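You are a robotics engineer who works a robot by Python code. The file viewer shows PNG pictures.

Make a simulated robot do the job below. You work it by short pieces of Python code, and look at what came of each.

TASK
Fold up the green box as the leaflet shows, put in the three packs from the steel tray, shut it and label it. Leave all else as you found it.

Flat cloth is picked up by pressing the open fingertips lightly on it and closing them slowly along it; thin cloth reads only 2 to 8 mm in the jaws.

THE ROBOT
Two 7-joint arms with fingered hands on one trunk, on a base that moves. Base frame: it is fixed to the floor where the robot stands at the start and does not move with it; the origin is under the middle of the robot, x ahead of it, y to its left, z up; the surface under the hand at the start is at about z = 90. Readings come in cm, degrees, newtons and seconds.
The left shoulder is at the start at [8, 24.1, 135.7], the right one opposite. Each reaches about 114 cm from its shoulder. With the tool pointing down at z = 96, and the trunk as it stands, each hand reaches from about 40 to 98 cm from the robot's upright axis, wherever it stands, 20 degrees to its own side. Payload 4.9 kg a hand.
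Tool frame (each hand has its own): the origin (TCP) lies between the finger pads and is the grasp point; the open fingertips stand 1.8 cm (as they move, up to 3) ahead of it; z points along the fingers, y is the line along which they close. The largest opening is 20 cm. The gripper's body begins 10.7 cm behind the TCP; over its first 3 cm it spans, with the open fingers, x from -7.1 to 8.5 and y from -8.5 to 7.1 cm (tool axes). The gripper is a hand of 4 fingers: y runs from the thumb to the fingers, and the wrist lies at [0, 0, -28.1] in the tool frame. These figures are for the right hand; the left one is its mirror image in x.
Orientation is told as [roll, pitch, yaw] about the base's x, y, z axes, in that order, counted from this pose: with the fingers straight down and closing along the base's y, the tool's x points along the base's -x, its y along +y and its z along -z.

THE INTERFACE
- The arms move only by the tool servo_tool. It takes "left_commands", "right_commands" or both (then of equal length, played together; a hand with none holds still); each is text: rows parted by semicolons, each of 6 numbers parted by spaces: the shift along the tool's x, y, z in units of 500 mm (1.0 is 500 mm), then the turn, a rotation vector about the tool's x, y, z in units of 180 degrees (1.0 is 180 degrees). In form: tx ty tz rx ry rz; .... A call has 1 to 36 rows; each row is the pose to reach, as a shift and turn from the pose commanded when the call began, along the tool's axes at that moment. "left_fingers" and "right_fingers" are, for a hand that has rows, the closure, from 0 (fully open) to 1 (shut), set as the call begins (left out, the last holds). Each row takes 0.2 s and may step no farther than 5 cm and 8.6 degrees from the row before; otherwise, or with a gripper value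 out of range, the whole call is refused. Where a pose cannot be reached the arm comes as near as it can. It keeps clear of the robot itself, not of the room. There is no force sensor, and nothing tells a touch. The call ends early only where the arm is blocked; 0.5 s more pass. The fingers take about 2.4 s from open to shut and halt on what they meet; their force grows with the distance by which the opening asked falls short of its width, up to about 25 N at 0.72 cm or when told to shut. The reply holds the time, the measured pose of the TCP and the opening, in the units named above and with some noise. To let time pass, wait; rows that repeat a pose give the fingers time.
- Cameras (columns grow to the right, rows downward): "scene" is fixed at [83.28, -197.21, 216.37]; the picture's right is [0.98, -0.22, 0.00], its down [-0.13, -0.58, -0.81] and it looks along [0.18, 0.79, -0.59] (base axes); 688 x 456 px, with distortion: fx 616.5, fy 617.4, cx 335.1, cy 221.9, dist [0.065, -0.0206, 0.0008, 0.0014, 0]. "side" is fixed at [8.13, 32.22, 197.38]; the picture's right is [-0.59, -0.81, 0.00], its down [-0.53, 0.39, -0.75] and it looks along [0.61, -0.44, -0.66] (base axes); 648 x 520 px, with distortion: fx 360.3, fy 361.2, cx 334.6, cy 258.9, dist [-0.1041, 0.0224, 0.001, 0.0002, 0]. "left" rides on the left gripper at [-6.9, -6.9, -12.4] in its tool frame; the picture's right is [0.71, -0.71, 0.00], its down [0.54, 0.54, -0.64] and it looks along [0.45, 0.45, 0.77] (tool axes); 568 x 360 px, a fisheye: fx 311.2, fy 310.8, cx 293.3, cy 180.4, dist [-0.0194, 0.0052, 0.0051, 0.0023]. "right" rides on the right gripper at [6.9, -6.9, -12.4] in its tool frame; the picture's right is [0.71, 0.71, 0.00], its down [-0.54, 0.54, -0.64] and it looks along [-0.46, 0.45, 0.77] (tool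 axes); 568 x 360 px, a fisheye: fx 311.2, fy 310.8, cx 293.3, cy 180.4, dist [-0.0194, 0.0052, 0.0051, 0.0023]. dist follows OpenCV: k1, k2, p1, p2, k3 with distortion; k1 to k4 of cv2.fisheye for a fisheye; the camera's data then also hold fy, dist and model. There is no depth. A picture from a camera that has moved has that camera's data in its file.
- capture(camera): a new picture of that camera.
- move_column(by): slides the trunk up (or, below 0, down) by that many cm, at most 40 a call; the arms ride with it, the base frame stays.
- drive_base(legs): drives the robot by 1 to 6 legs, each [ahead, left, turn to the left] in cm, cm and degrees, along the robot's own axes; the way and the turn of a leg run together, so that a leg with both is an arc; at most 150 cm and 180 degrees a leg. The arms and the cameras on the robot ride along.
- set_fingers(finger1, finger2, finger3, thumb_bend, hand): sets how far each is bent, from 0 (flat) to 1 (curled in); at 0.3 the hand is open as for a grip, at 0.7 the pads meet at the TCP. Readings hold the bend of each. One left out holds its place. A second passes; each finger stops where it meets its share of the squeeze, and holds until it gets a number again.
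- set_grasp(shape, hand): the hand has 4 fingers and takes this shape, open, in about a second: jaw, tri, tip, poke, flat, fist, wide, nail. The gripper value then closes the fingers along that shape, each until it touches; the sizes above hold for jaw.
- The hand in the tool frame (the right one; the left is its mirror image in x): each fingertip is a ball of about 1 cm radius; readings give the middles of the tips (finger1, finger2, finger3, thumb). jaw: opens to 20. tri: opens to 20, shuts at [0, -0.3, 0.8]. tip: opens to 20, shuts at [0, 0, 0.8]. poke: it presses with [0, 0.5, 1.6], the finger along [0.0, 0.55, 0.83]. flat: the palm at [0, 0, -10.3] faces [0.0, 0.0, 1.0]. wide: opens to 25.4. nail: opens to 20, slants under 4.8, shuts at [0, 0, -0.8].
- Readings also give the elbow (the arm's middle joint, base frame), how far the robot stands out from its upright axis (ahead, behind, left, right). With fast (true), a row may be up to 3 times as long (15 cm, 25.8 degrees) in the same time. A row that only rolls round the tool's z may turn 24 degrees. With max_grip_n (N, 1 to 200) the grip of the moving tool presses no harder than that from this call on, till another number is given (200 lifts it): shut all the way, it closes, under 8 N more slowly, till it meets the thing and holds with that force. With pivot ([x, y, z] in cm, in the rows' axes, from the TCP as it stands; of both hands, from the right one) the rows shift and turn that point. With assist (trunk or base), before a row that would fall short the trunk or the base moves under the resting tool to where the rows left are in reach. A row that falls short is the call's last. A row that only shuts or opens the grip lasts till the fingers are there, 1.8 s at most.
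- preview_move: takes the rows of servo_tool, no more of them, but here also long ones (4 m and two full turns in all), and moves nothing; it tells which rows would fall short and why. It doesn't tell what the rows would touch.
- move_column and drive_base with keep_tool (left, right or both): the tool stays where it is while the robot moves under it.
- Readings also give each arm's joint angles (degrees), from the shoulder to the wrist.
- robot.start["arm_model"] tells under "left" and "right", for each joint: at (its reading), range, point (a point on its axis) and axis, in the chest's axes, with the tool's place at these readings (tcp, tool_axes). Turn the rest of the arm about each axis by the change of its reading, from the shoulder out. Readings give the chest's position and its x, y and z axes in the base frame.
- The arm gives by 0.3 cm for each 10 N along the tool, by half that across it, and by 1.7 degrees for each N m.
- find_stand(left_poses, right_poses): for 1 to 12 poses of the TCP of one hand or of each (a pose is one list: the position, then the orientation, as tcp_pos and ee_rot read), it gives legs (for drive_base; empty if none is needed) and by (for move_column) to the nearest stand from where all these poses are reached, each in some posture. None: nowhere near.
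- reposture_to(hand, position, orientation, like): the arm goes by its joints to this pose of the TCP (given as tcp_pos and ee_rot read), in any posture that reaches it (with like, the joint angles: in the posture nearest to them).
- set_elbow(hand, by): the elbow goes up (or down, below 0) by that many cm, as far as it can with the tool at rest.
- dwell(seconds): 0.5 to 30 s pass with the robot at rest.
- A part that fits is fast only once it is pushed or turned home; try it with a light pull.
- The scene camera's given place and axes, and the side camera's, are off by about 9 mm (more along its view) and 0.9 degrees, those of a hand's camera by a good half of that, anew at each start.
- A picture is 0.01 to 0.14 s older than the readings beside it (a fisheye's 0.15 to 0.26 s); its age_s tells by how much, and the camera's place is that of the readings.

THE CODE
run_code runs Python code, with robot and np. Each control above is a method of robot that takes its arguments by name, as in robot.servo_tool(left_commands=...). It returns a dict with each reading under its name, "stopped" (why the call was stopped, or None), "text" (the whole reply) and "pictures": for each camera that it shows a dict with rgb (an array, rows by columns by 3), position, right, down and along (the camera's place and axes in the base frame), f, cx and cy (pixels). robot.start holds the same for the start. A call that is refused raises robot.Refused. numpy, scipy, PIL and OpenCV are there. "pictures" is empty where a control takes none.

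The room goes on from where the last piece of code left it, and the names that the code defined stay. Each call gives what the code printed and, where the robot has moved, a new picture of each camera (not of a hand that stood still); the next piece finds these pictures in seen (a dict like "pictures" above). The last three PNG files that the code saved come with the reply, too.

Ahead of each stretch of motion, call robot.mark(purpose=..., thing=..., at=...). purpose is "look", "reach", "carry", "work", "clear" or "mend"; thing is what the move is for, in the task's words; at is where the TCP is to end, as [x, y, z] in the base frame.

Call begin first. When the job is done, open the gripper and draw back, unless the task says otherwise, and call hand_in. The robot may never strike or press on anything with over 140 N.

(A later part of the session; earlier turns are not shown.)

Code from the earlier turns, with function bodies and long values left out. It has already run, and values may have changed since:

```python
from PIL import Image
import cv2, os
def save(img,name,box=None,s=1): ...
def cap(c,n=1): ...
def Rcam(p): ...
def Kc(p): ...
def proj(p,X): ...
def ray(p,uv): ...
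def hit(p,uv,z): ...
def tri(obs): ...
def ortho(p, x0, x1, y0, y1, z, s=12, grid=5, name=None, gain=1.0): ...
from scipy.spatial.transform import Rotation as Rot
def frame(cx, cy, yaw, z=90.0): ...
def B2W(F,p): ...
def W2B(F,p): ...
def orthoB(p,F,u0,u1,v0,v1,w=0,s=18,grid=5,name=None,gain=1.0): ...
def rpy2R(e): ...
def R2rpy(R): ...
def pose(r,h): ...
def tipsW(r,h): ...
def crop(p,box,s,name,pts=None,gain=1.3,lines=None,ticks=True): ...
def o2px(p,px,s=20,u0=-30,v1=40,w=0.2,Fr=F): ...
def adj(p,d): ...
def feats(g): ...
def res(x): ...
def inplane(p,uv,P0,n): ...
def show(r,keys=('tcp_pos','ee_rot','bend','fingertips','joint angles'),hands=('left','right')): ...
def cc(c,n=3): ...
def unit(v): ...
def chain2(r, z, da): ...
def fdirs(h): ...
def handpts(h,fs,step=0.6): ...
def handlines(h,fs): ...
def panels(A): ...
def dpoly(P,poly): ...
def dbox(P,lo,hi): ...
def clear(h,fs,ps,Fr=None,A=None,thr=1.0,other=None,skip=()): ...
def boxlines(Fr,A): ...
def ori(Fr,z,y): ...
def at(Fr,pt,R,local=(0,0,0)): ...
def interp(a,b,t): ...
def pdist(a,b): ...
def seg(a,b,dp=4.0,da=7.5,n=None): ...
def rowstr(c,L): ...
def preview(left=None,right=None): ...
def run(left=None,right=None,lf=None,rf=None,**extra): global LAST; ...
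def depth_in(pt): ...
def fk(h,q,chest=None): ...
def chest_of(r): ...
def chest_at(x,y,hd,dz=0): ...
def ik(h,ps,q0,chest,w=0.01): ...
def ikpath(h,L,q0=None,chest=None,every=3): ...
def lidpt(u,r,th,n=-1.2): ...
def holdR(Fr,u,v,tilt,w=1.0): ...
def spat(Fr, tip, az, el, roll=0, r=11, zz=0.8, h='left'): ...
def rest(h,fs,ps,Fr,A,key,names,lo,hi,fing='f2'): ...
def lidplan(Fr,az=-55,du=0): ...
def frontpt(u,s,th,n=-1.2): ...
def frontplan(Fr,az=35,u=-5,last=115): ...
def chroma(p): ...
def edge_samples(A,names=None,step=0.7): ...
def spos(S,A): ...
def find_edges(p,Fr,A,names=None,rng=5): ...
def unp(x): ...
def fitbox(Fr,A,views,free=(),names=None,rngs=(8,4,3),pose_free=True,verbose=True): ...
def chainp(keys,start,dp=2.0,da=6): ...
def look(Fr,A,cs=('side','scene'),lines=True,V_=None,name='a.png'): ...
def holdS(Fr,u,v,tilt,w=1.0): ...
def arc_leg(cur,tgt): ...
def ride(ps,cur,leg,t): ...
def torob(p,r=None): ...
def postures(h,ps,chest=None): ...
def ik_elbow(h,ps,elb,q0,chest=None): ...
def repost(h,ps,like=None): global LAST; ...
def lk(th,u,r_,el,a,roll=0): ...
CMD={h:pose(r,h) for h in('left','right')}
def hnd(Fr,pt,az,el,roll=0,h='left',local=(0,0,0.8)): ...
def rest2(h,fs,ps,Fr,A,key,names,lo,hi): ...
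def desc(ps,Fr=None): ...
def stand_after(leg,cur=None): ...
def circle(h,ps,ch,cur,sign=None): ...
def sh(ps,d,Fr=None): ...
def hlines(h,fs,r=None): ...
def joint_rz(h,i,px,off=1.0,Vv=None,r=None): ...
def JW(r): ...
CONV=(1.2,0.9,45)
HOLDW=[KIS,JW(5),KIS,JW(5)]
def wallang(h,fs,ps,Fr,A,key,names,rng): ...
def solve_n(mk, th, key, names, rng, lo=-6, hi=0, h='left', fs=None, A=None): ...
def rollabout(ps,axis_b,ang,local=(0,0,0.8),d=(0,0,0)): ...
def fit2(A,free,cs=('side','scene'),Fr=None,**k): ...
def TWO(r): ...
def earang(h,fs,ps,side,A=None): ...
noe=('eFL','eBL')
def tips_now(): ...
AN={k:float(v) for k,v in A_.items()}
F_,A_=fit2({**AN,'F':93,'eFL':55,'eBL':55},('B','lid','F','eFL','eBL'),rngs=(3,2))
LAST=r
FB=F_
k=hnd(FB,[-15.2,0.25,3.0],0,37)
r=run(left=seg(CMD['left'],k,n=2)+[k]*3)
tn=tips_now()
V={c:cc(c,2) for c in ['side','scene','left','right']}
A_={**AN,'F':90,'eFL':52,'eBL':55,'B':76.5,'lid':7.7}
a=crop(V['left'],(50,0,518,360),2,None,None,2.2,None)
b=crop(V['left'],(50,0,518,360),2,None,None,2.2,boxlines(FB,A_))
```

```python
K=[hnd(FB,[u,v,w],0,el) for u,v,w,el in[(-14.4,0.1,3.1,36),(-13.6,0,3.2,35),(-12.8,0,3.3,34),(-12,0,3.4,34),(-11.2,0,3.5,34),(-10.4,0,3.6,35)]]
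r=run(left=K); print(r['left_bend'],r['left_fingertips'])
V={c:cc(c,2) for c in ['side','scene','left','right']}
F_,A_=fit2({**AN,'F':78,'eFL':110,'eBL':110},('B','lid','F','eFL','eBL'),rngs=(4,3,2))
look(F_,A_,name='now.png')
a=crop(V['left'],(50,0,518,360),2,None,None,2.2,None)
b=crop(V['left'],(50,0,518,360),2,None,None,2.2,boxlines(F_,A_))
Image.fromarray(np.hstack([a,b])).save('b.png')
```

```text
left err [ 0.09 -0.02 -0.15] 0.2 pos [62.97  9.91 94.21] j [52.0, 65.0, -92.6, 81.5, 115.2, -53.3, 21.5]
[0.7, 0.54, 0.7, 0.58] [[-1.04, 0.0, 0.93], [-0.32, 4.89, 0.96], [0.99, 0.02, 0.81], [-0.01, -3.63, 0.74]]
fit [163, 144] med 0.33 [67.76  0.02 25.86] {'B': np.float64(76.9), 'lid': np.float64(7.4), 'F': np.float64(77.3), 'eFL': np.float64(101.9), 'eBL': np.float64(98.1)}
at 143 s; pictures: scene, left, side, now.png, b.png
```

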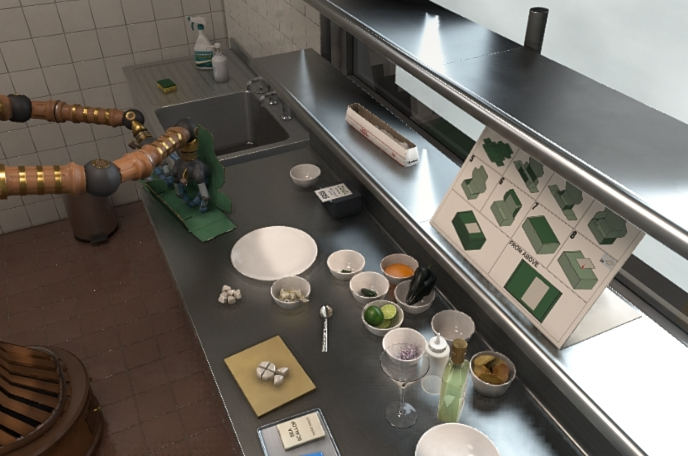

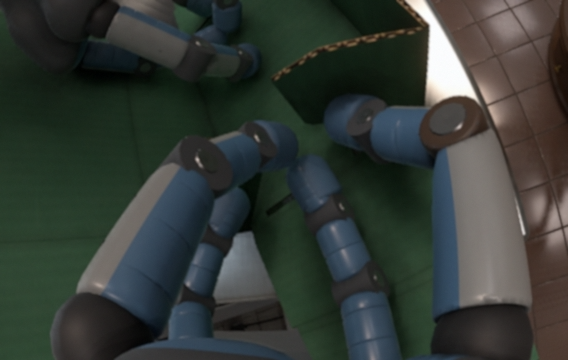

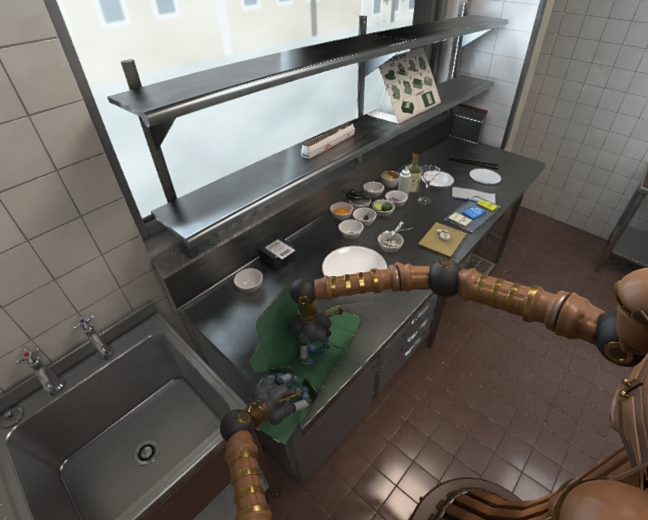

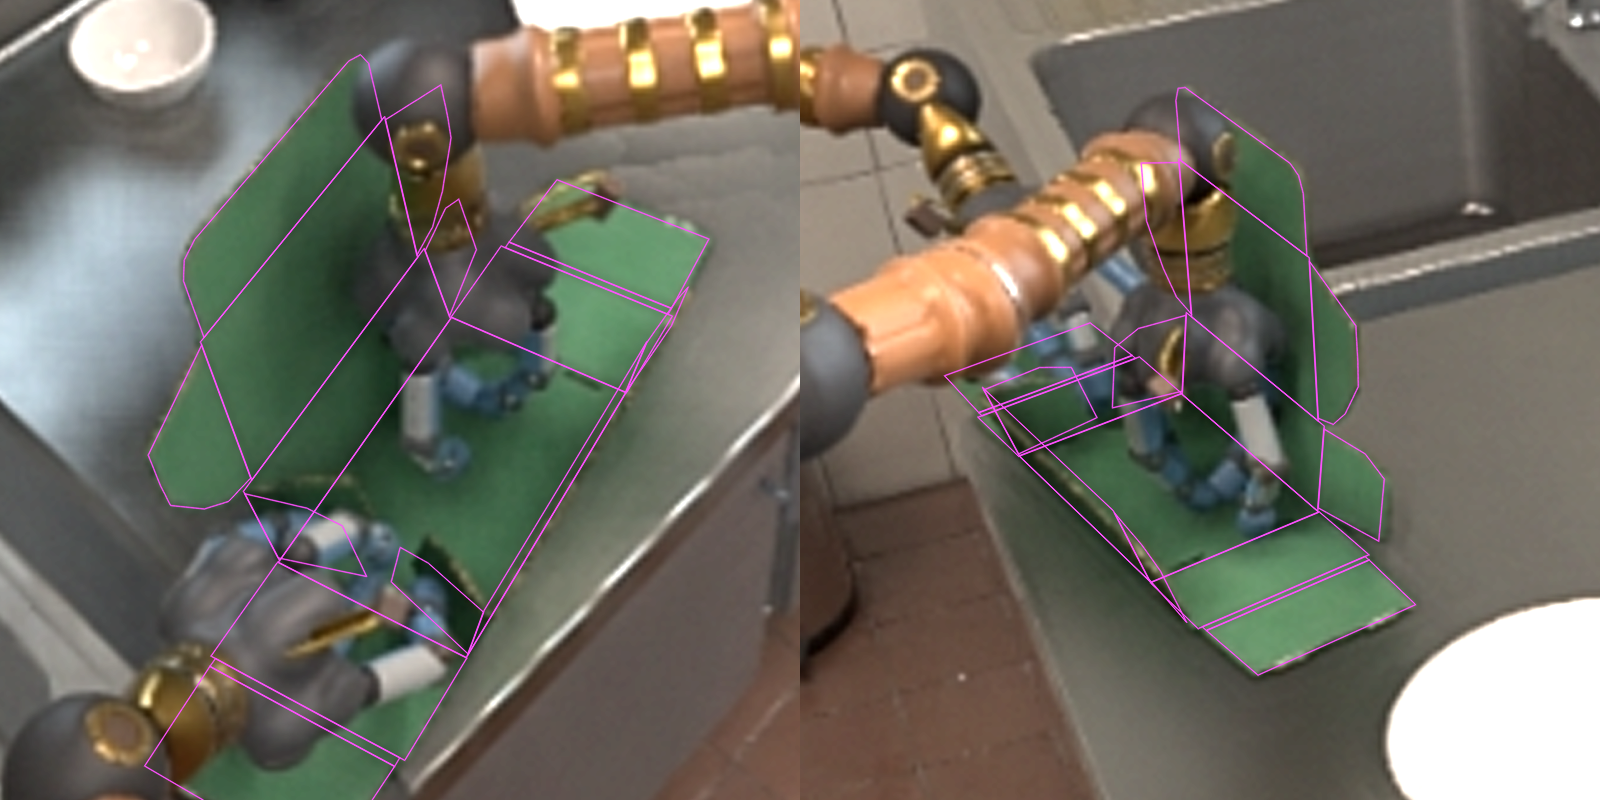

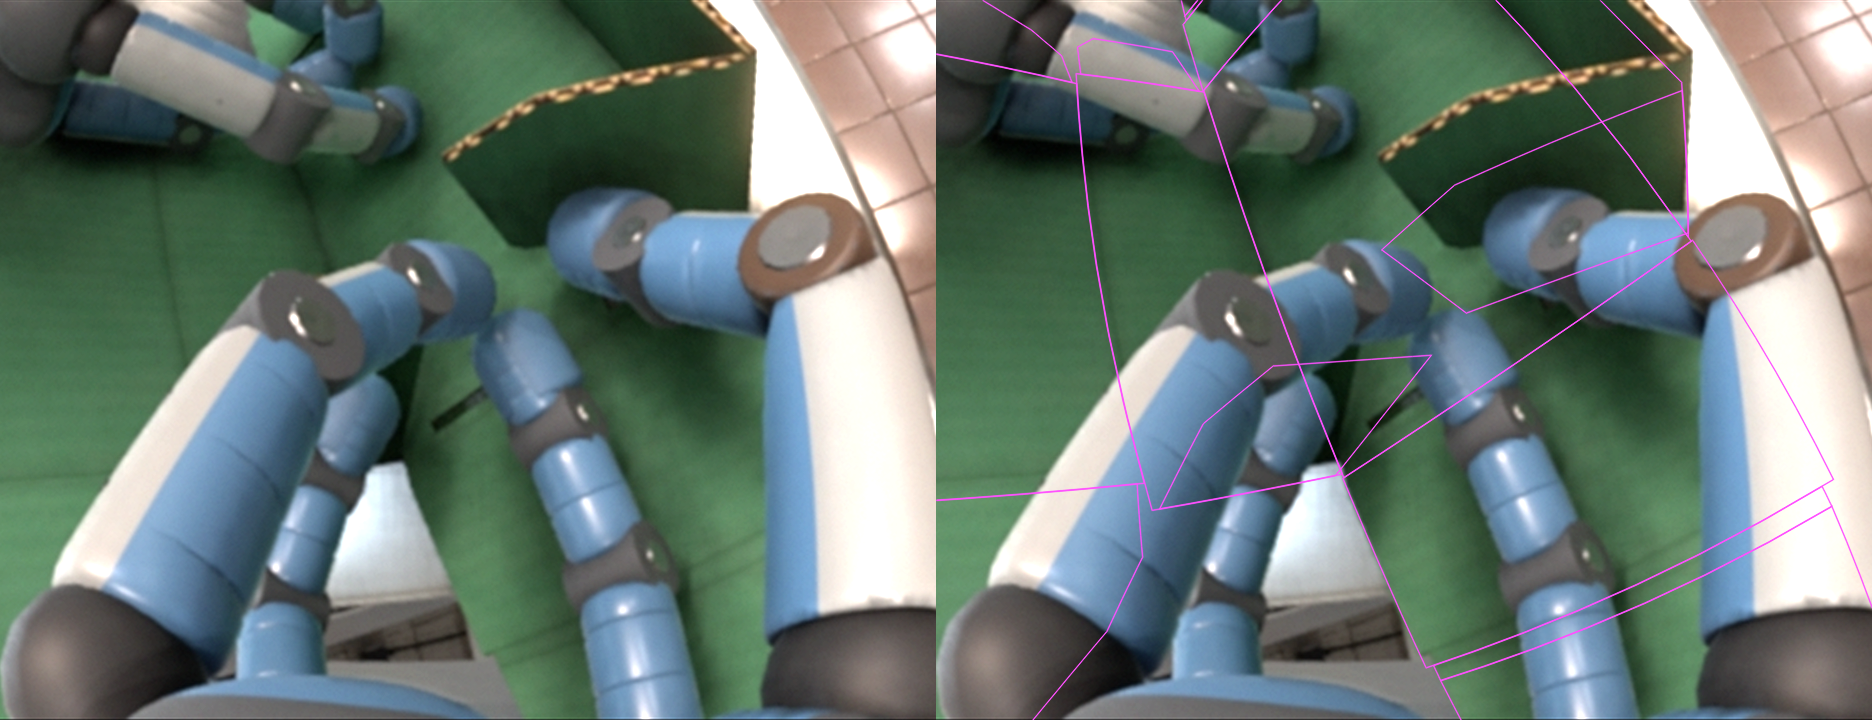

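```python
FB=F_; AN.update(B=76.8,lid=7.5,F=72)
fsN=[CONV,JW(4.9),CONV,JW(3.6)]
for u,v,w,el in[(-9.4,-.1,3.5,37),(-8.4,-.3,3.4,40),(-7.5,-.5,3.3,43),(-6.7,-.7,3.2,46),(-6.2,-.7,3.2,48),(-6.2,-1,3.2,48)]:
    ps=hnd(FB,[u,v,w],0,el); print(u,v,el,earang('left',fsN,ps,'L',{**AN,'F':67}),clear('left',fsN,ps,FB,{**AN,'F':67},1.0,skip=noe,other=('right',HOLDW,pose(LAST,'right'))))
```

```text
-9.4 -0.1 37 [(124, 'eFL', 'f3d', array([-9.4, -3.7,  3.5])), (138, 'eBL', 'f1d', array([-9.4,  4.8,  3.5]))] {'dL': (0.76, 'f1p'), 'oL': (0.98, 'f2m')}
-8.4 -0.3 40 [(135, 'eFL', 'f3d', array([-8.4, -3.9,  3.4])), (146, 'eBL', 'f1d', array([-8.4,  4.6,  3.4]))] {'B': (0.64, 'f1m'), 'dL': (0.1, 'f1p'), 'hand': (2.93, 'f0m')}
-7.5 -0.5 43 [(144, 'eFL', 'f3d', array([-7.5, -4.1,  3.3])), (150, 'eBL', 'f1d', array([-7.5,  4.4,  3.3]))] {'B': (0.19, 'f1p'), 'lid': (0.83, 'f1m'), 'dL': (0.04, 'f1p'), 'hand': (1.97, 'f0m')}
-6.7 -0.7 46 [(150, 'eFL', 'f3d', array([-6.7, -4.3,  3.2])), (161, 'eBL', 'f1p', array([-10.8,   7.4,   7.4]))] {'F': (0.82, 'f3p'), 'B': (0.17, 'f1p'), 'lid': (0.32, 'f1p'), 'dL': (0.16, 'f1p'), 'hand': (1.18, 'f0m')}
-6.2 -0.7 48 [(153, 'eFL', 'f3d', array([-6.2, -4.3,  3.2])), (167, 'eBL', 'f1p', array([-10.1,   7.4,   7.6]))] {'F': (0.87, 'f3p'), 'B': (0.21, 'f1p'), 'lid': (0.18, 'f1p'), 'dL': (0.17, 'f1p'), 'hand': (0.68, 'f0m')}
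-6.2 -1 48 [(157, 'eFL', 'f3p', array([-9.9, -8.3,  7.4])), (156, 'eBL', 'f1p', array([-10.1,   7.1,   7.6]))] {'F': (0.59, 'f3p'), 'B': (0.5, 'f1p'), 'lid': (0.47, 'f1p'), 'dL': (0.47, 'f1p'), 'hand': (0.87, 'f0m')}
at 143 s; pictures: none, as the robot has not moved
```

```python
K=[hnd(FB,[u,v,w],0,el) for u,v,w,el in[(-9.5,-.15,3.5,37),(-8.6,-.4,3.4,40),(-7.6,-.65,3.3,43),(-6.7,-.9,3.2,46)]]
r=run(left=K); print(r['left_bend'],r['left_fingertips'])
r=robot.dwell(seconds=5); LAST=r; print(r['left_bend'],r['left_fingertips'])
V={c:cc(c,2) for c in ['side','scene','left','right']}
F_,A_=fit2({**AN,'F':70,'eFL':148,'eBL':150},('B','lid','F'),rngs=(4,3,2))
look(F_,A_,name='now.png')
a=crop(V['left'],(50,0,518,360),2,None,None,2.2,None)
b=crop(V['left'],(50,0,518,360),2,None,None,2.2,boxlines(F_,A_))
Image.fromarray(np.hstack([a,b])).save('b.png')
```

```text
left err [ 0.12 -0.02 -0.06] 0.2 pos [63.9   6.14 94.02] j [46.2, 73.0, -98.0, 85.0, 108.4, -49.4, 35.7]
[0.7, 0.55, 0.7, 0.58] [[-1.04, 0.0, 0.93], [-0.44, 4.7, 1.02], [0.99, 0.02, 0.81], [-0.01, -3.63, 0.74]]
[0.7, 0.55, 0.7, 0.58] [[-1.04, 0.0, 0.93], [-0.44, 4.7, 1.02], [0.99, 0.02, 0.81], [-0.01, -3.63, 0.74]]
fit [156, 115] med 0.29 [67.69 -0.02 25.68] {'B': np.float64(77.2), 'lid': np.float64(6.7), 'F': np.float64(69.0)}
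at 149 s; pictures: scene, right, left, side, now.png, b.png
```

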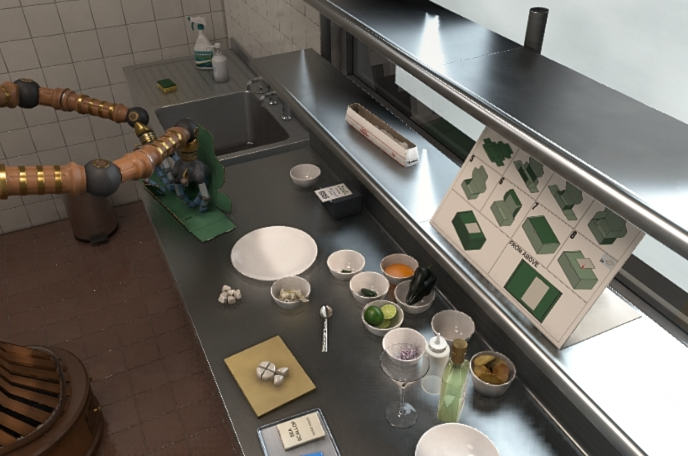

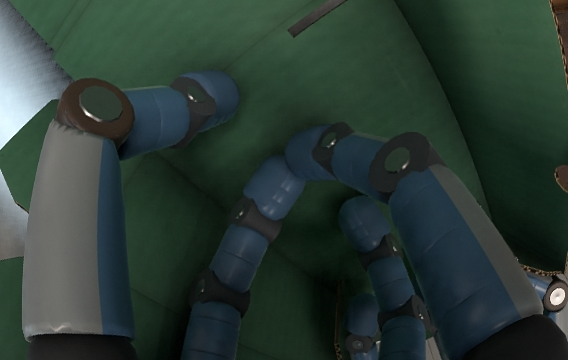

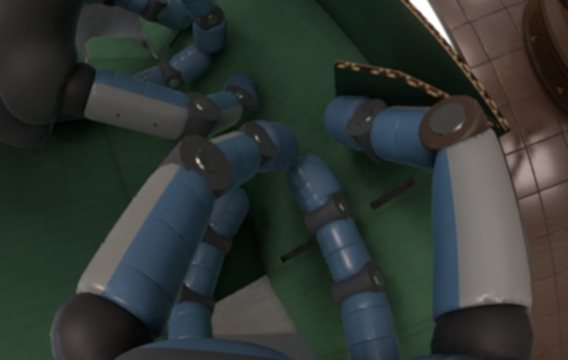

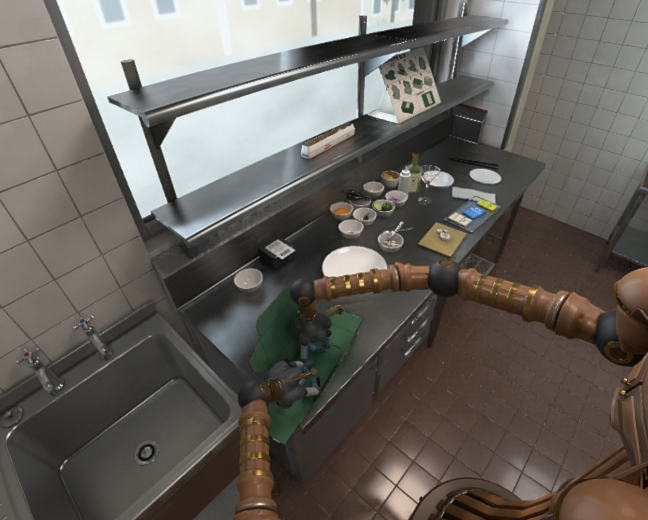

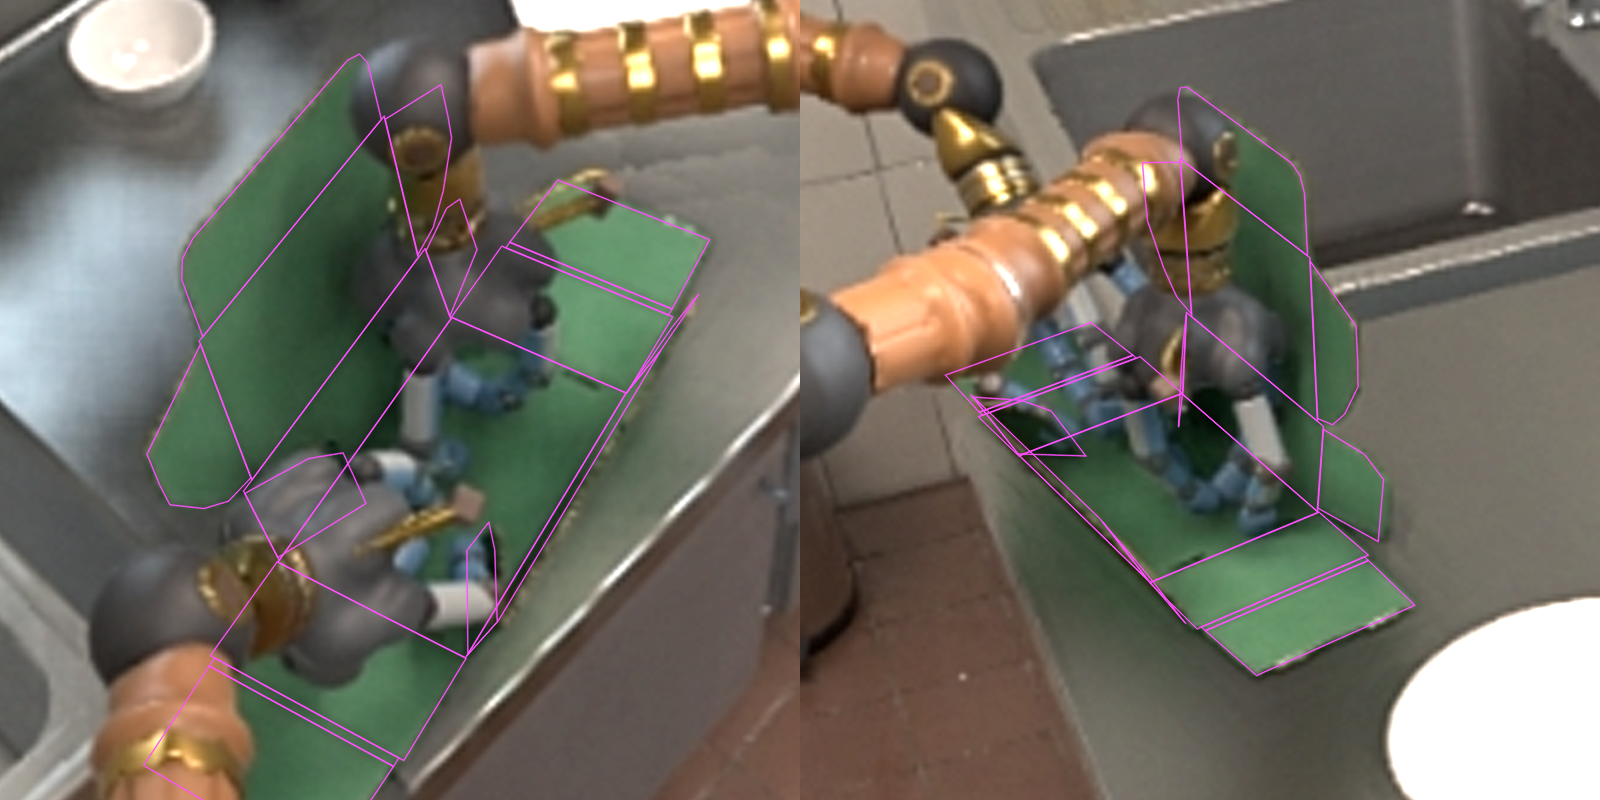

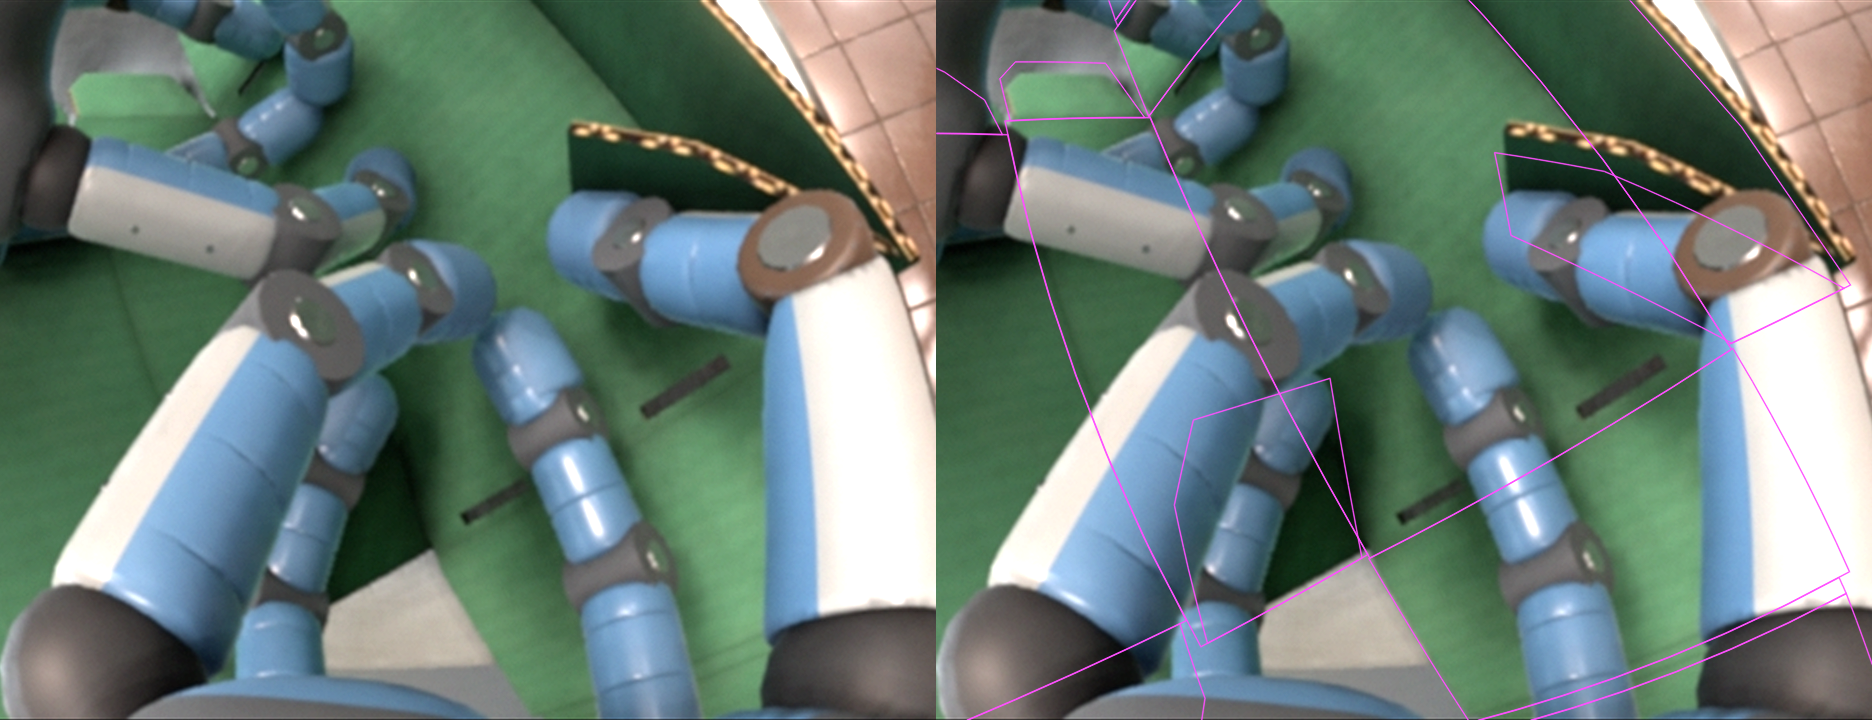

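```python
FB=F_
K=[hnd(FB,[u,v,w],0,el) for u,v,w,el in[(-8,-.6,3.4,42),(-9.8,-.3,3.6,37),(-12,-.2,3.9,33),(-15,-.2,4.6,30),(-19,-.5,5.6,26),(-23,-1,6.5,22)]]
K+= [hnd(FB,[-27,-1.5,6.5],0,17,5),hnd(FB,[-31,-2,5.5],0,12,10)]
for ps in K[3:]: print(clear('left',fsN,ps,FB,{**AN,'F':77,'eFL':90,'eBL':90},1.0))
t=preview(left=K); print(t)
if t.startswith('every'):
    robot.mark(purpose="clear",thing="left ears of green box",at=[float(x) for x in K[-1][0]])
    r=run(left=K)
    V={c:cc(c,3) for c in ['side','scene','left','right']}
    F_,A_=fit2({**AN,'F':77,'eFL':92,'eBL':92},('B','lid','F','eFL','eBL'),rngs=(5,3,2))
    look(F_,A_,name='now.png')
    a=crop(V['left'],(50,0,518,360),2,None,None,2.2,None)
    b=crop(V['left'],(50,0,518,360),2,None,None,2.2,boxlines(F_,A_))
    Image.fromarray(np.hstack([a,b])).save('b.png')
```

```text
{}
{}
{}
{}
{}
every row is in reach
left fingertips at the last pose, as now bent (base frame): [[52.5, 26.6, 96.7], [56.8, 28.5, 96.9], [52.6, 27.2, 94.8], [49.2, 25.6, 95.2]]
left err [-0.07  0.01 -0.09] 0.4 pos [52.05 27.77 95.88] j [66.7, 53.7, -81.4, 66.0, 132.7, -79.6, -16.1]
fit [174, 141] med 0.28 [67.77  0.03 25.56] {'B': np.float64(76.9), 'lid': np.float64(7.5), 'F': np.float64(68.7), 'eFL': np.float64(65.2), 'eBL': np.float64(92.0)}
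at 151 s; pictures: scene, left, side, now.png, b.png
```

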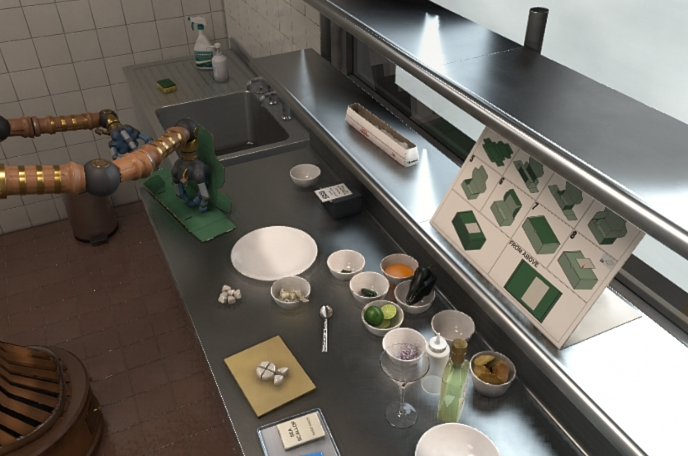

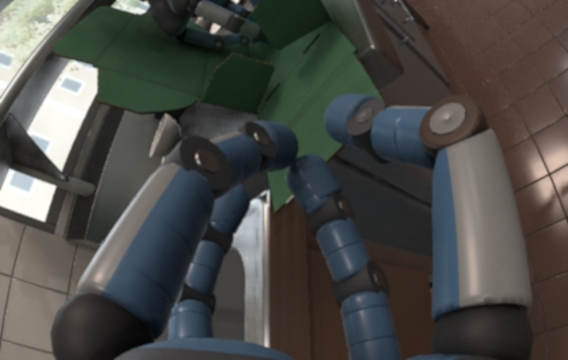

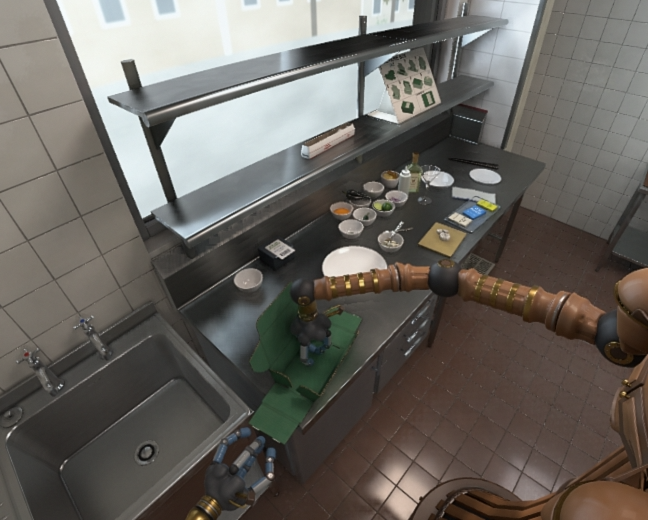

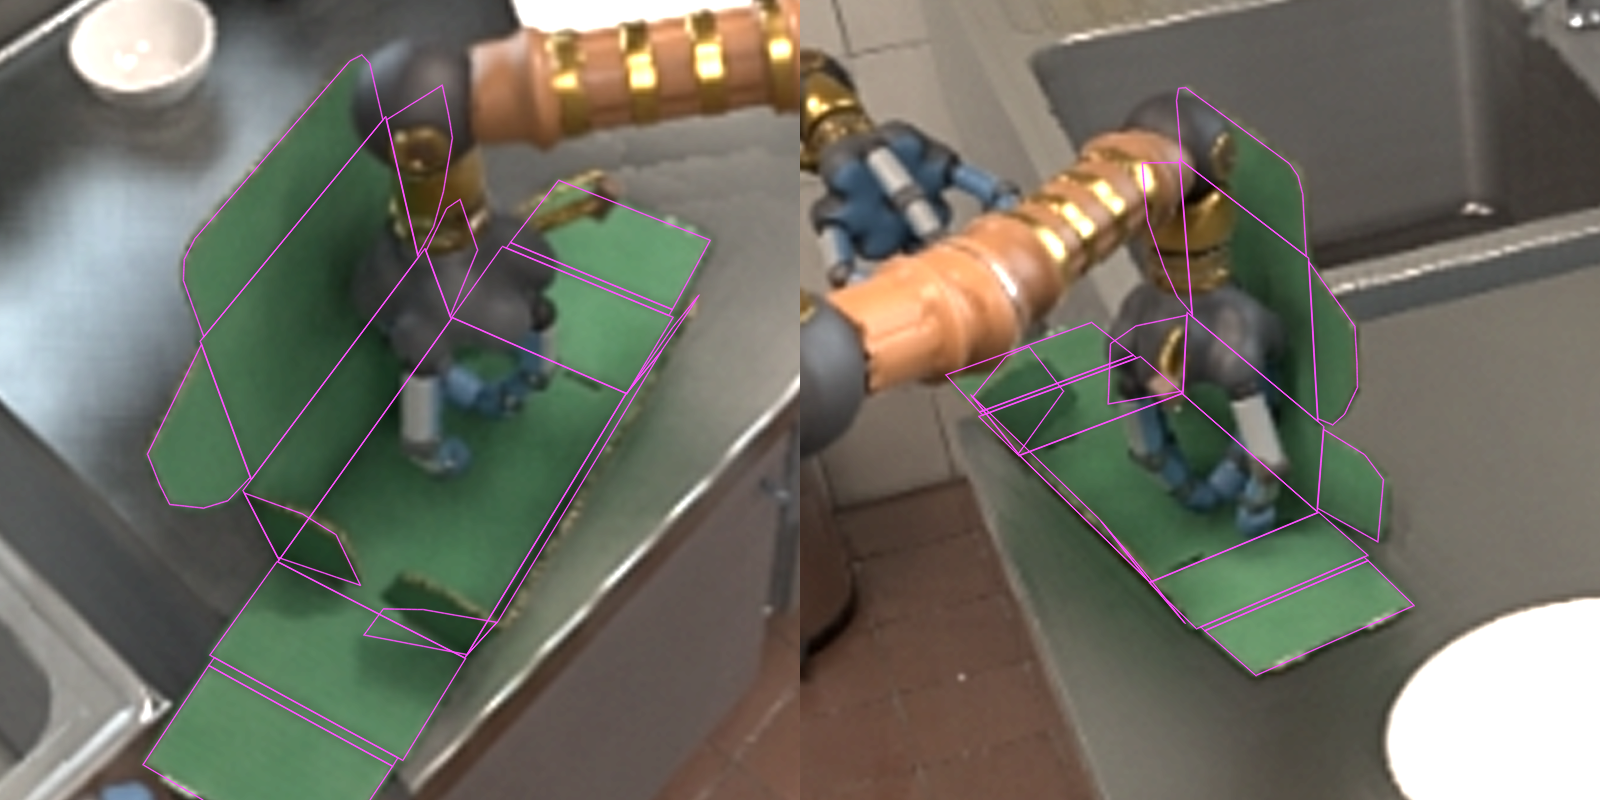

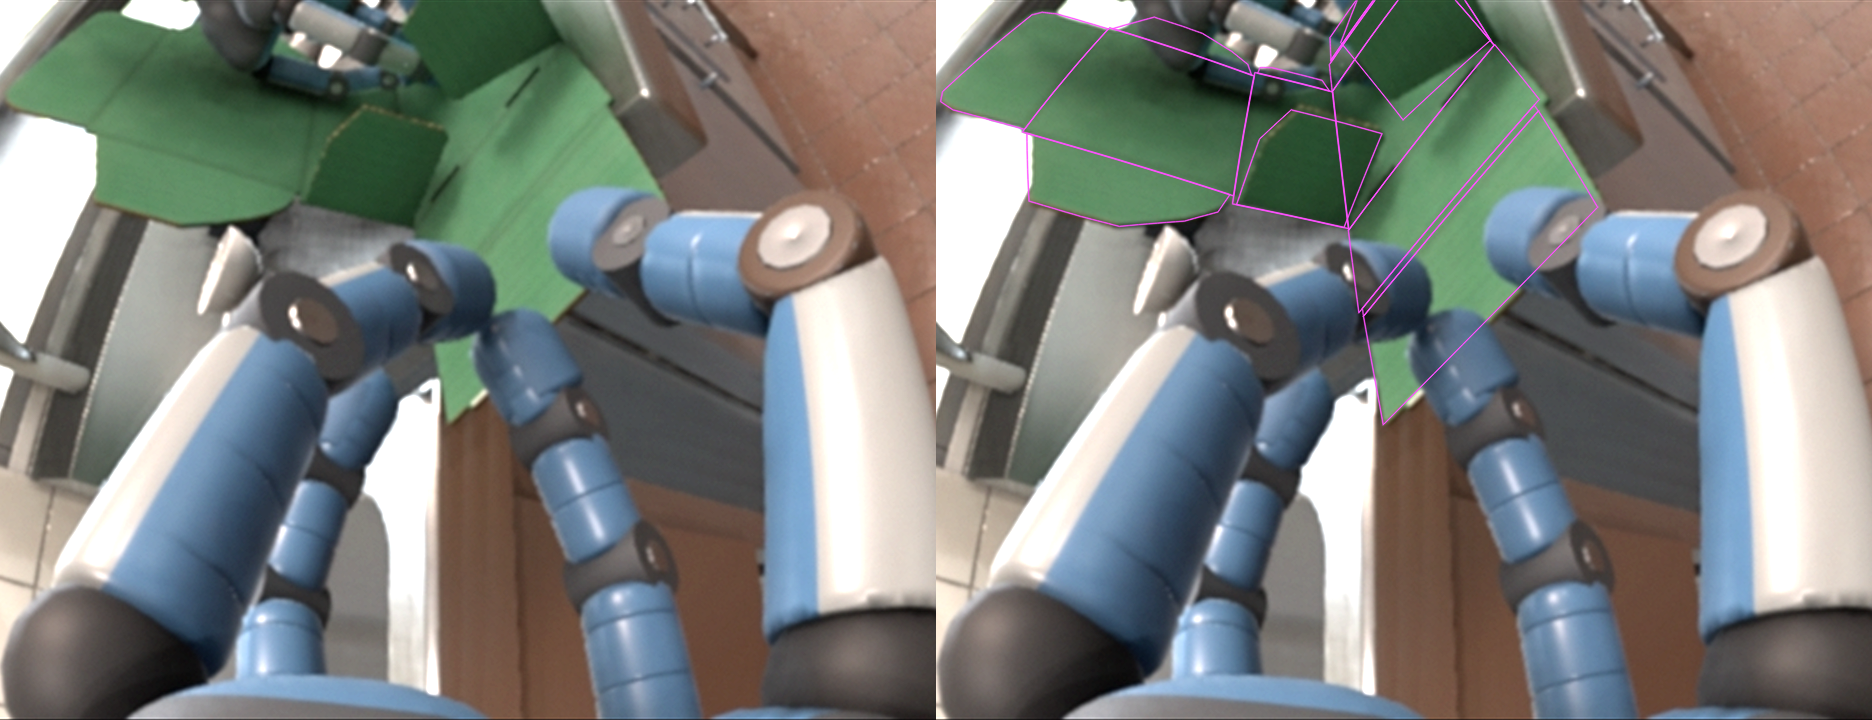

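```python
FB=F_; AN.update(B=76.9,lid=7.5,F=67,eFL=94,eBL=93)
print(desc(CMD['right']),desc(pose(LAST,'right')))
r0=CMD['right']; r1=rollabout(r0,[1,0,0],19)
print(desc(r1),clear('right',HOLDW,rollabout(pose(LAST,'right'),[1,0,0],19),FB,{**AN,'B':90},1.0))
robot.mark(purpose="reach",thing="green box base and front wall (new hold)",at=[float(x) for x in B2W(FB,[8,-2.8,3.4])])
r=run(right=seg(r0,r1,2,5))
V={c:cc(c,3) for c in ['side','scene','left','right']}
F_,A_=fit2({**AN,'B':83},('B','lid'),rngs=(8,5,3,2))
look(F_,A_,name='now.png')
```

```text
tip [5.4 1.1 0. ] az -82 el 84 y [-0.99 -0.13 -0.  ] tip [5.2 1.4 1.3] az -80 el 85 y [-0.99 -0.13 -0.  ]
tip [5.4 1.1 0. ] az 87 el 76 y [-0.99 -0.13 -0.04] {'counter': (0.18, 'f1d'), 'base': (-0.07, 'f1d'), 'oR': (0.7, 'f3d')}
right err [0.02 0.13 0.98] 0.7 pos [70.96 -4.24 92.11] j [22.5, 74.2, -91.2, 79.7, 64.2, -77.2, -48.1]
fit [189, 204] med 0.29 [67.81  0.04 25.44] {'B': np.float64(78.2), 'lid': np.float64(5.9)}
at 153 s; pictures: scene, right, side, now.png
```

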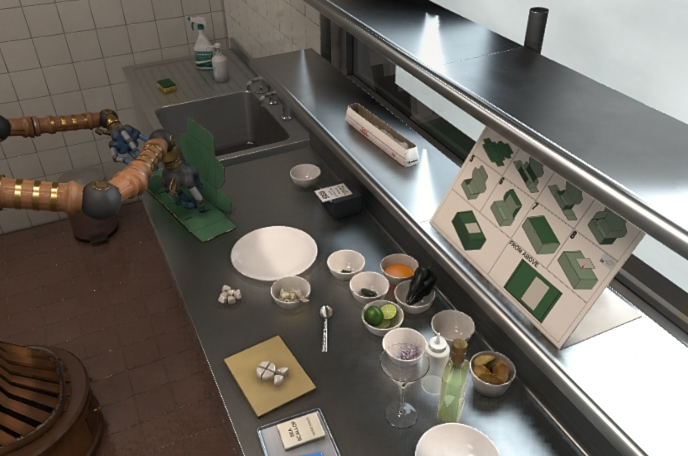

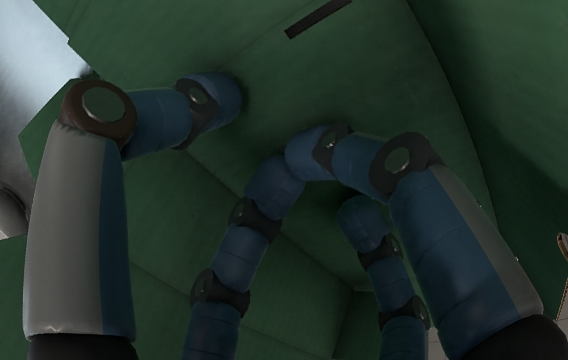

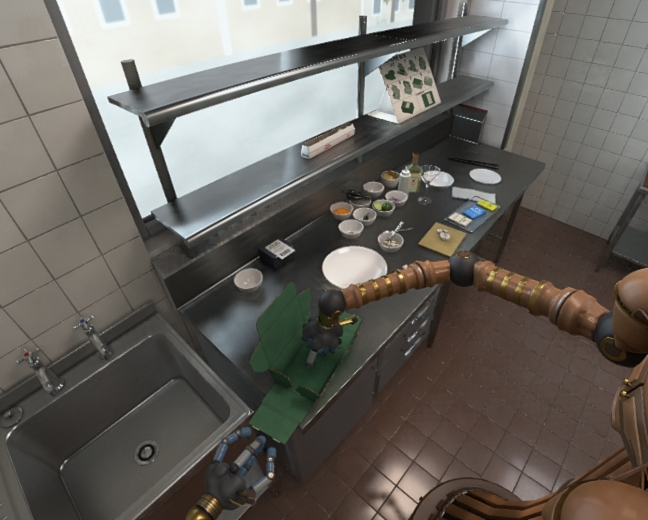

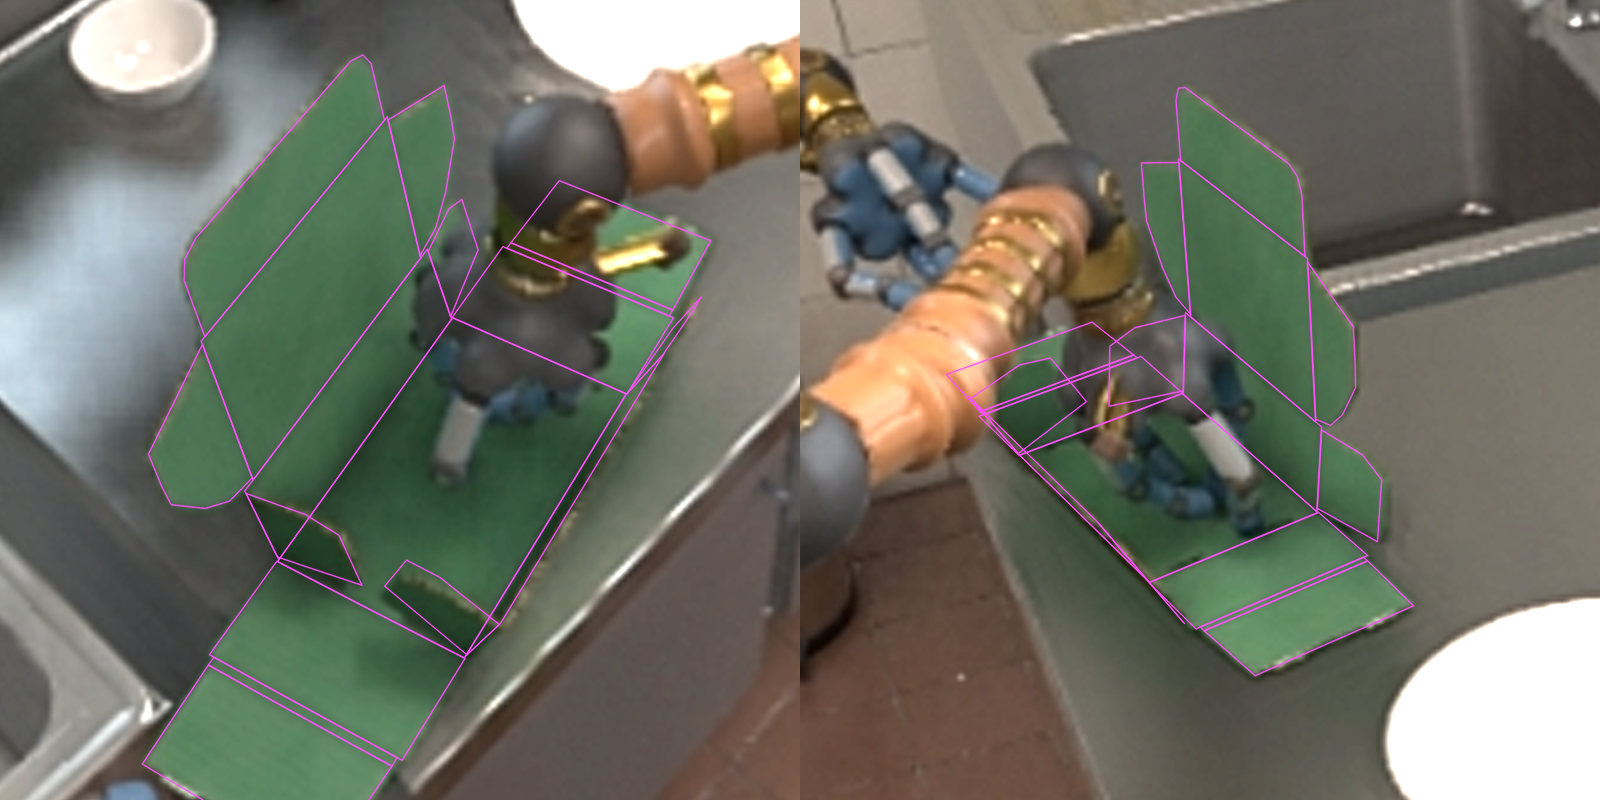

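```python
print(LAST['left_bend'],LAST['left_fingertips'],LAST['right_bend'],LAST['right_fingertips'],LAST['left_shape'],LAST['right_shape'])
print(robot.start['text'][:3000])
```

```text
[0.7, 0.55, 0.7, 0.58] [[-1.04, 0.0, 0.93], [-0.41, 4.47, 1.04], [0.99, 0.02, 0.81], [-0.01, -3.63, 0.74]] [0.72, 0.55, 0.72, 0.55] [[0.67, -0.08, 0.47], [0.1, 4.82, 0.46], [-0.7, -0.05, 0.35], [-0.02, -4.76, 0.78]] fingers fingers
clock: 0.0
left_tcp_pos: [64.56, 24.15, 112.57]
left_ee_rot: [0.0, 0.0, 0.0]
left_gripper_width: 19.99
left_shape: jaw
left_bend: [0.3, 0.3, 0.3, 0.3]
left_fingertips: [[-10.91, 0.02, 0.78], [0.03, 11.05, 0.72], [10.98, -0.02, 0.81], [-0.03, -10.96, 0.83]]
left_joint angles: [47.6, 72.8, -68.5, 110.0, 79.7, -115.4, 146.7]
left_elbow: [40.01, 53.27, 124.13]
right_tcp_pos: [64.41, -21.09, 111.3]
right_ee_rot: [0.0, 0.1, -0.1]
right_gripper_width: 19.98
right_shape: jaw
right_bend: [0.3, 0.3, 0.3, 0.3]
right_fingertips: [[10.91, 0.05, 0.75], [0.05, 10.95, 0.83], [-10.85, -0.04, 0.82], [-0.01, -11.0, 0.77]]
right_joint angles: [45.9, 74.5, -72.1, 110.3, 80.7, -111.7, -29.8]
right_elbow: [41.39, -52.33, 124.97]
trunk travel left (down, up): [-37.5, 46.5]
robot x, y, heading: [0.05, 0.12, 0.0]
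stands out: [76.7, 30.0, 62.5, 61.5]
chest position: [0.65, 0.04, 135.66]
chest axes: [[1.0, 0.0, -0.0049], [0.0, 1.0, -0.0001], [0.0049, 0.0001, 1.0]]
at 153 s; pictures: none, as the robot has not moved
```

```python
FB=F_; AN.update(B=78,lid=6,F=67,eFL=87,eBL=92)
def wall2d(phi,psi):
    f,s=np.radians([phi,psi]); d=lambda a:np.array([-np.cos(a),np.sin(a)])
    p0=np.array([-11.15,0]); p1=p0+7.45*d(f); p2=p1+0.6*d(f+s/2); p3=p2+7.3*d(f+s); return np.array([p0,p1,p2,p3])
def segd(Q,a,b):
    e=b-a; t=np.clip(((Q-a)@e)/(e@e),0,1); return np.linalg.norm(Q-a-t[:,None]*e,axis=1),t
def rollp(cu,cw,el,side='L',v=0,Fr=None):
    Fr=Fr or FB
    if side=='L': return hnd(Fr,[cu,v,cw],0,el,45,'left')
    e=np.radians(el); R=ori(Fr,[-np.cos(e),0,-np.sin(e)],[0,1,0])@Rot.from_euler('z',-45,degrees=True).as_matrix()
    return at(Fr,[-cu,v,cw],R,[0,0,0.8])
def hand2d(cu,cw,el,r):
    P,Rr,Lb=handpts('left',[JW(r)]*4); ps=rollp(cu,cw,el); B=W2B(FB,ps[0]+P@ps[1].T); m=np.abs(B[:,1])<7.6
    return B[m][:,[0,2]],Rr[m],Lb[m]
def pen(H,phi,psi):
    Q,Rr,Lb=H; w=wall2d(phi,psi); out=[]
    for i in range(3):
        d,t=segd(Q,w[i],w[i+1]); k=np.argmin(d-Rr); out.append(((d-Rr)[k]-0.13,Lb[k],t[k]))
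    return out
def step(H,st,kap=1.0):
    # least energy state reached by descent from a pushed-ahead state
    best=None
    for phi in np.arange(max(0,st[0]-12),min(91,st[0]+26),1.0):
        for psi in np.arange(max(0,st[1]-15),min(181,st[1]+36),1.0):
            E=.25*phi**2+10*phi+kap*2*(.25*(psi/2)**2+10*psi/2)
            if best and E>=best[0]: break
            Q,Rr,Lb=H; w=wall2d(phi,psi); ok=True
            for i in range(3):
                d,t=segd(Q,w[i],w[i+1]); e=w[i+1]-w[i]; n=np.array([e[1],-e[0]])/np.linalg.norm(e)
                inside=((Q-w[i])@n>0)&(t>0)&(t<1)&(d<2.5)&(psi<100)
                if (d-Rr-0.13).min()<-0.02 or inside.any(): ok=False;break
            if ok: best=(E,phi,psi); break
    return best[1:] if best else None
import matplotlib; 
```

```text
Traceback (most recent call last):
  File "code91", line 34, in <module>
    import matplotlib;
    ^^^^^^^^^^^^^^^^^
ModuleNotFoundError: No module named 'matplotlib'
at 153 s; pictures: none, as the robot has not moved
```

```python
def fromU(u,w,el,r):
    e=np.radians(el); s=r/np.sqrt(2); return (u-s*np.sin(e),w-s*np.cos(e),el,r)
def fromO(u,w,el,r):
    e=np.radians(el); s=r/np.sqrt(2); return (u+s*np.sin(e),w+s*np.cos(e),el,r)
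def draw2d(items,name='a.png',cols=5):
    ims=[]
    for (cu,cw,el,r),st in items:
        im=np.full((330,380,3),255,np.uint8); T=lambda p:(int((p[0]+36)*10),int((24-p[1])*10))
        cv2.rectangle(im,T((-18.1,-0.2)),T((2,-9)),(200,200,200),-1); cv2.line(im,T((-11.15,0)),T((2,0)),(0,150,0),2)
        Q,Rr,Lb=hand2d(cu,cw,el,r)
        for q,rr in zip(Q,Rr): cv2.circle(im,T(q),int(rr*10),(120,160,220),-1)
        if st:
            w=wall2d(*st)
            for i in range(3): cv2.line(im,T(w[i]),T(w[i+1]),(0,150,0),2)
        cv2.putText(im,'%.1f %.1f el%.0f r%.1f %s'%(cu,cw,el,r,st and tuple(int(x) for x in st)),(3,15),0,.5,(0,0,0),1); cv2.rectangle(im,(0,0),(379,329),(0,0,0),1); ims.append(im)
    while len(ims)%cols: ims.append(np.full_like(ims[0],255))
    Image.fromarray(np.vstack([np.hstack(ims[i:i+cols]) for i in range(0,len(ims),cols)])).save(name)
r_=5.0
KU=[fromU(*a,r_) for a in[(-21.6,-3.4,0),(-21.4,-1.5,0),(-21.2,0.2,1),(-20.9,1.9,3),(-20.5,3.5,7),(-19.8,5.0,13),(-18.8,6.4,20),(-17.5,7.6,27),(-16.0,8.6,32),(-14.3,9.6,34),(-12.6,10.4,34),(-11,11,34),(-9.5,11.3,34)]]
KO=[fromO(*a,r_) for a in[(-12.25,5.4,36),(-12.25,5.0,44),(-12.25,4.6,52),(-12.25,4.3,60),(-12.25,4.1,68),(-12.25,4.0,76),(-12.25,4.0,83)]]
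st=(0,0); items=[]
for k in KU+KO:
    H=hand2d(*k); s2=step(H,st); items.append((k,s2))
    ps=rollp(*k[:3]); c_=clear('left',[JW(k[3])]*4,ps,FB,{**AN,'F':84,'eFL':90},0.9,skip=('oL','iL','sL'))
    print(np.round(k,1),s2,[ (round(a,2),str(b),round(c,2)) for a,b,c in pen(H,*s2) if a<0.3] if s2 else None,c_)
    st=s2 or st
draw2d(items)
```

```text
[-21.6  -6.9   0.    5. ] (np.float64(0.0), np.float64(0.0)) [(np.float64(0.26), 'f1p', np.float64(1.0))] {}
[-21.4  -5.    0.    5. ] (np.float64(6.0), np.float64(1.0)) [(np.float64(0.07), 'f0p', np.float64(1.0))] {}
[-21.3  -3.3   1.    5. ] (np.float64(13.0), np.float64(0.0)) [(np.float64(0.02), 'f0m', np.float64(1.0))] {}
[-21.1  -1.6   3.    5. ] (np.float64(20.0), np.float64(0.0)) [(np.float64(0.01), 'f0m', np.float64(1.0))] {}
[-20.9  -0.    7.    5. ] (np.float64(27.0), np.float64(1.0)) [(np.float64(0.01), 'f1d', np.float64(0.25))] {}
[-20.6   1.6  13.    5. ] (np.float64(15.0), np.float64(0.0)) [] {}
[-20.    3.1  20.    5. ] (np.float64(5.0), np.float64(1.0)) [(np.float64(0.01), 'f2d', np.float64(0.27))] {}
[-19.1   4.4  27.    5. ] (np.float64(15.0), np.float64(0.0)) [(np.float64(0.07), 'f2d', np.float64(0.21))] {}
[-17.9   5.6  32.    5. ] (np.float64(24.0), np.float64(1.0)) [(np.float64(0.27), 'f2d', np.float64(1.0)), (np.float64(-0.01), 'f2d', np.float64(0.12))] {}
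[-16.3   6.7  34.    5. ] (np.float64(36.0), np.float64(0.0)) [(np.float64(0.1), 'f2d', np.float64(1.0)), (np.float64(0.0), 'f2d', np.float64(0.82)), (np.float64(0.01), 'f2d', np.float64(0.0))] {}
[-14.6   7.5  34.    5. ] (np.float64(50.0), np.float64(0.0)) [(np.float64(0.07), 'f3d', np.float64(0.93)), (np.float64(0.17), 'f3d', np.float64(0.0))] {}
[-13.    8.1  34.    5. ] (np.float64(64.0), np.float64(0.0)) [(np.float64(0.02), 'f3d', np.float64(0.84))] {}
[-11.5   8.4  34.    5. ] None None {}
[-10.2   8.3  36.    5. ] None None {'eFL': (0.15, 'f3d'), 'eBL': (0.31, 'f2d')}
[-9.8  7.5 44.   5. ] None None {'eFL': (0.15, 'f3d'), 'eBL': (0.31, 'f2d')}
[-9.5  6.8 52.   5. ] None None {'eFL': (0.15, 'f3d'), 'eBL': (0.3, 'f2d')}
[-9.2  6.1 60.   5. ] None None {'eFL': (0.15, 'f3d'), 'eBL': (0.3, 'f2d')}
[-9.   5.4 68.   5. ] None None {'eFL': (0.15, 'f3d'), 'eBL': (0.3, 'f2d')}
[-8.8  4.9 76.   5. ] None None {'eFL': (0.15, 'f3d'), 'eBL': (0.3, 'f2d')}
[-8.7  4.4 83.   5. ] None None {'eFL': (0.15, 'f3d'), 'eBL': (0.3, 'f2d')}
at 153 s; pictures: a.png
```

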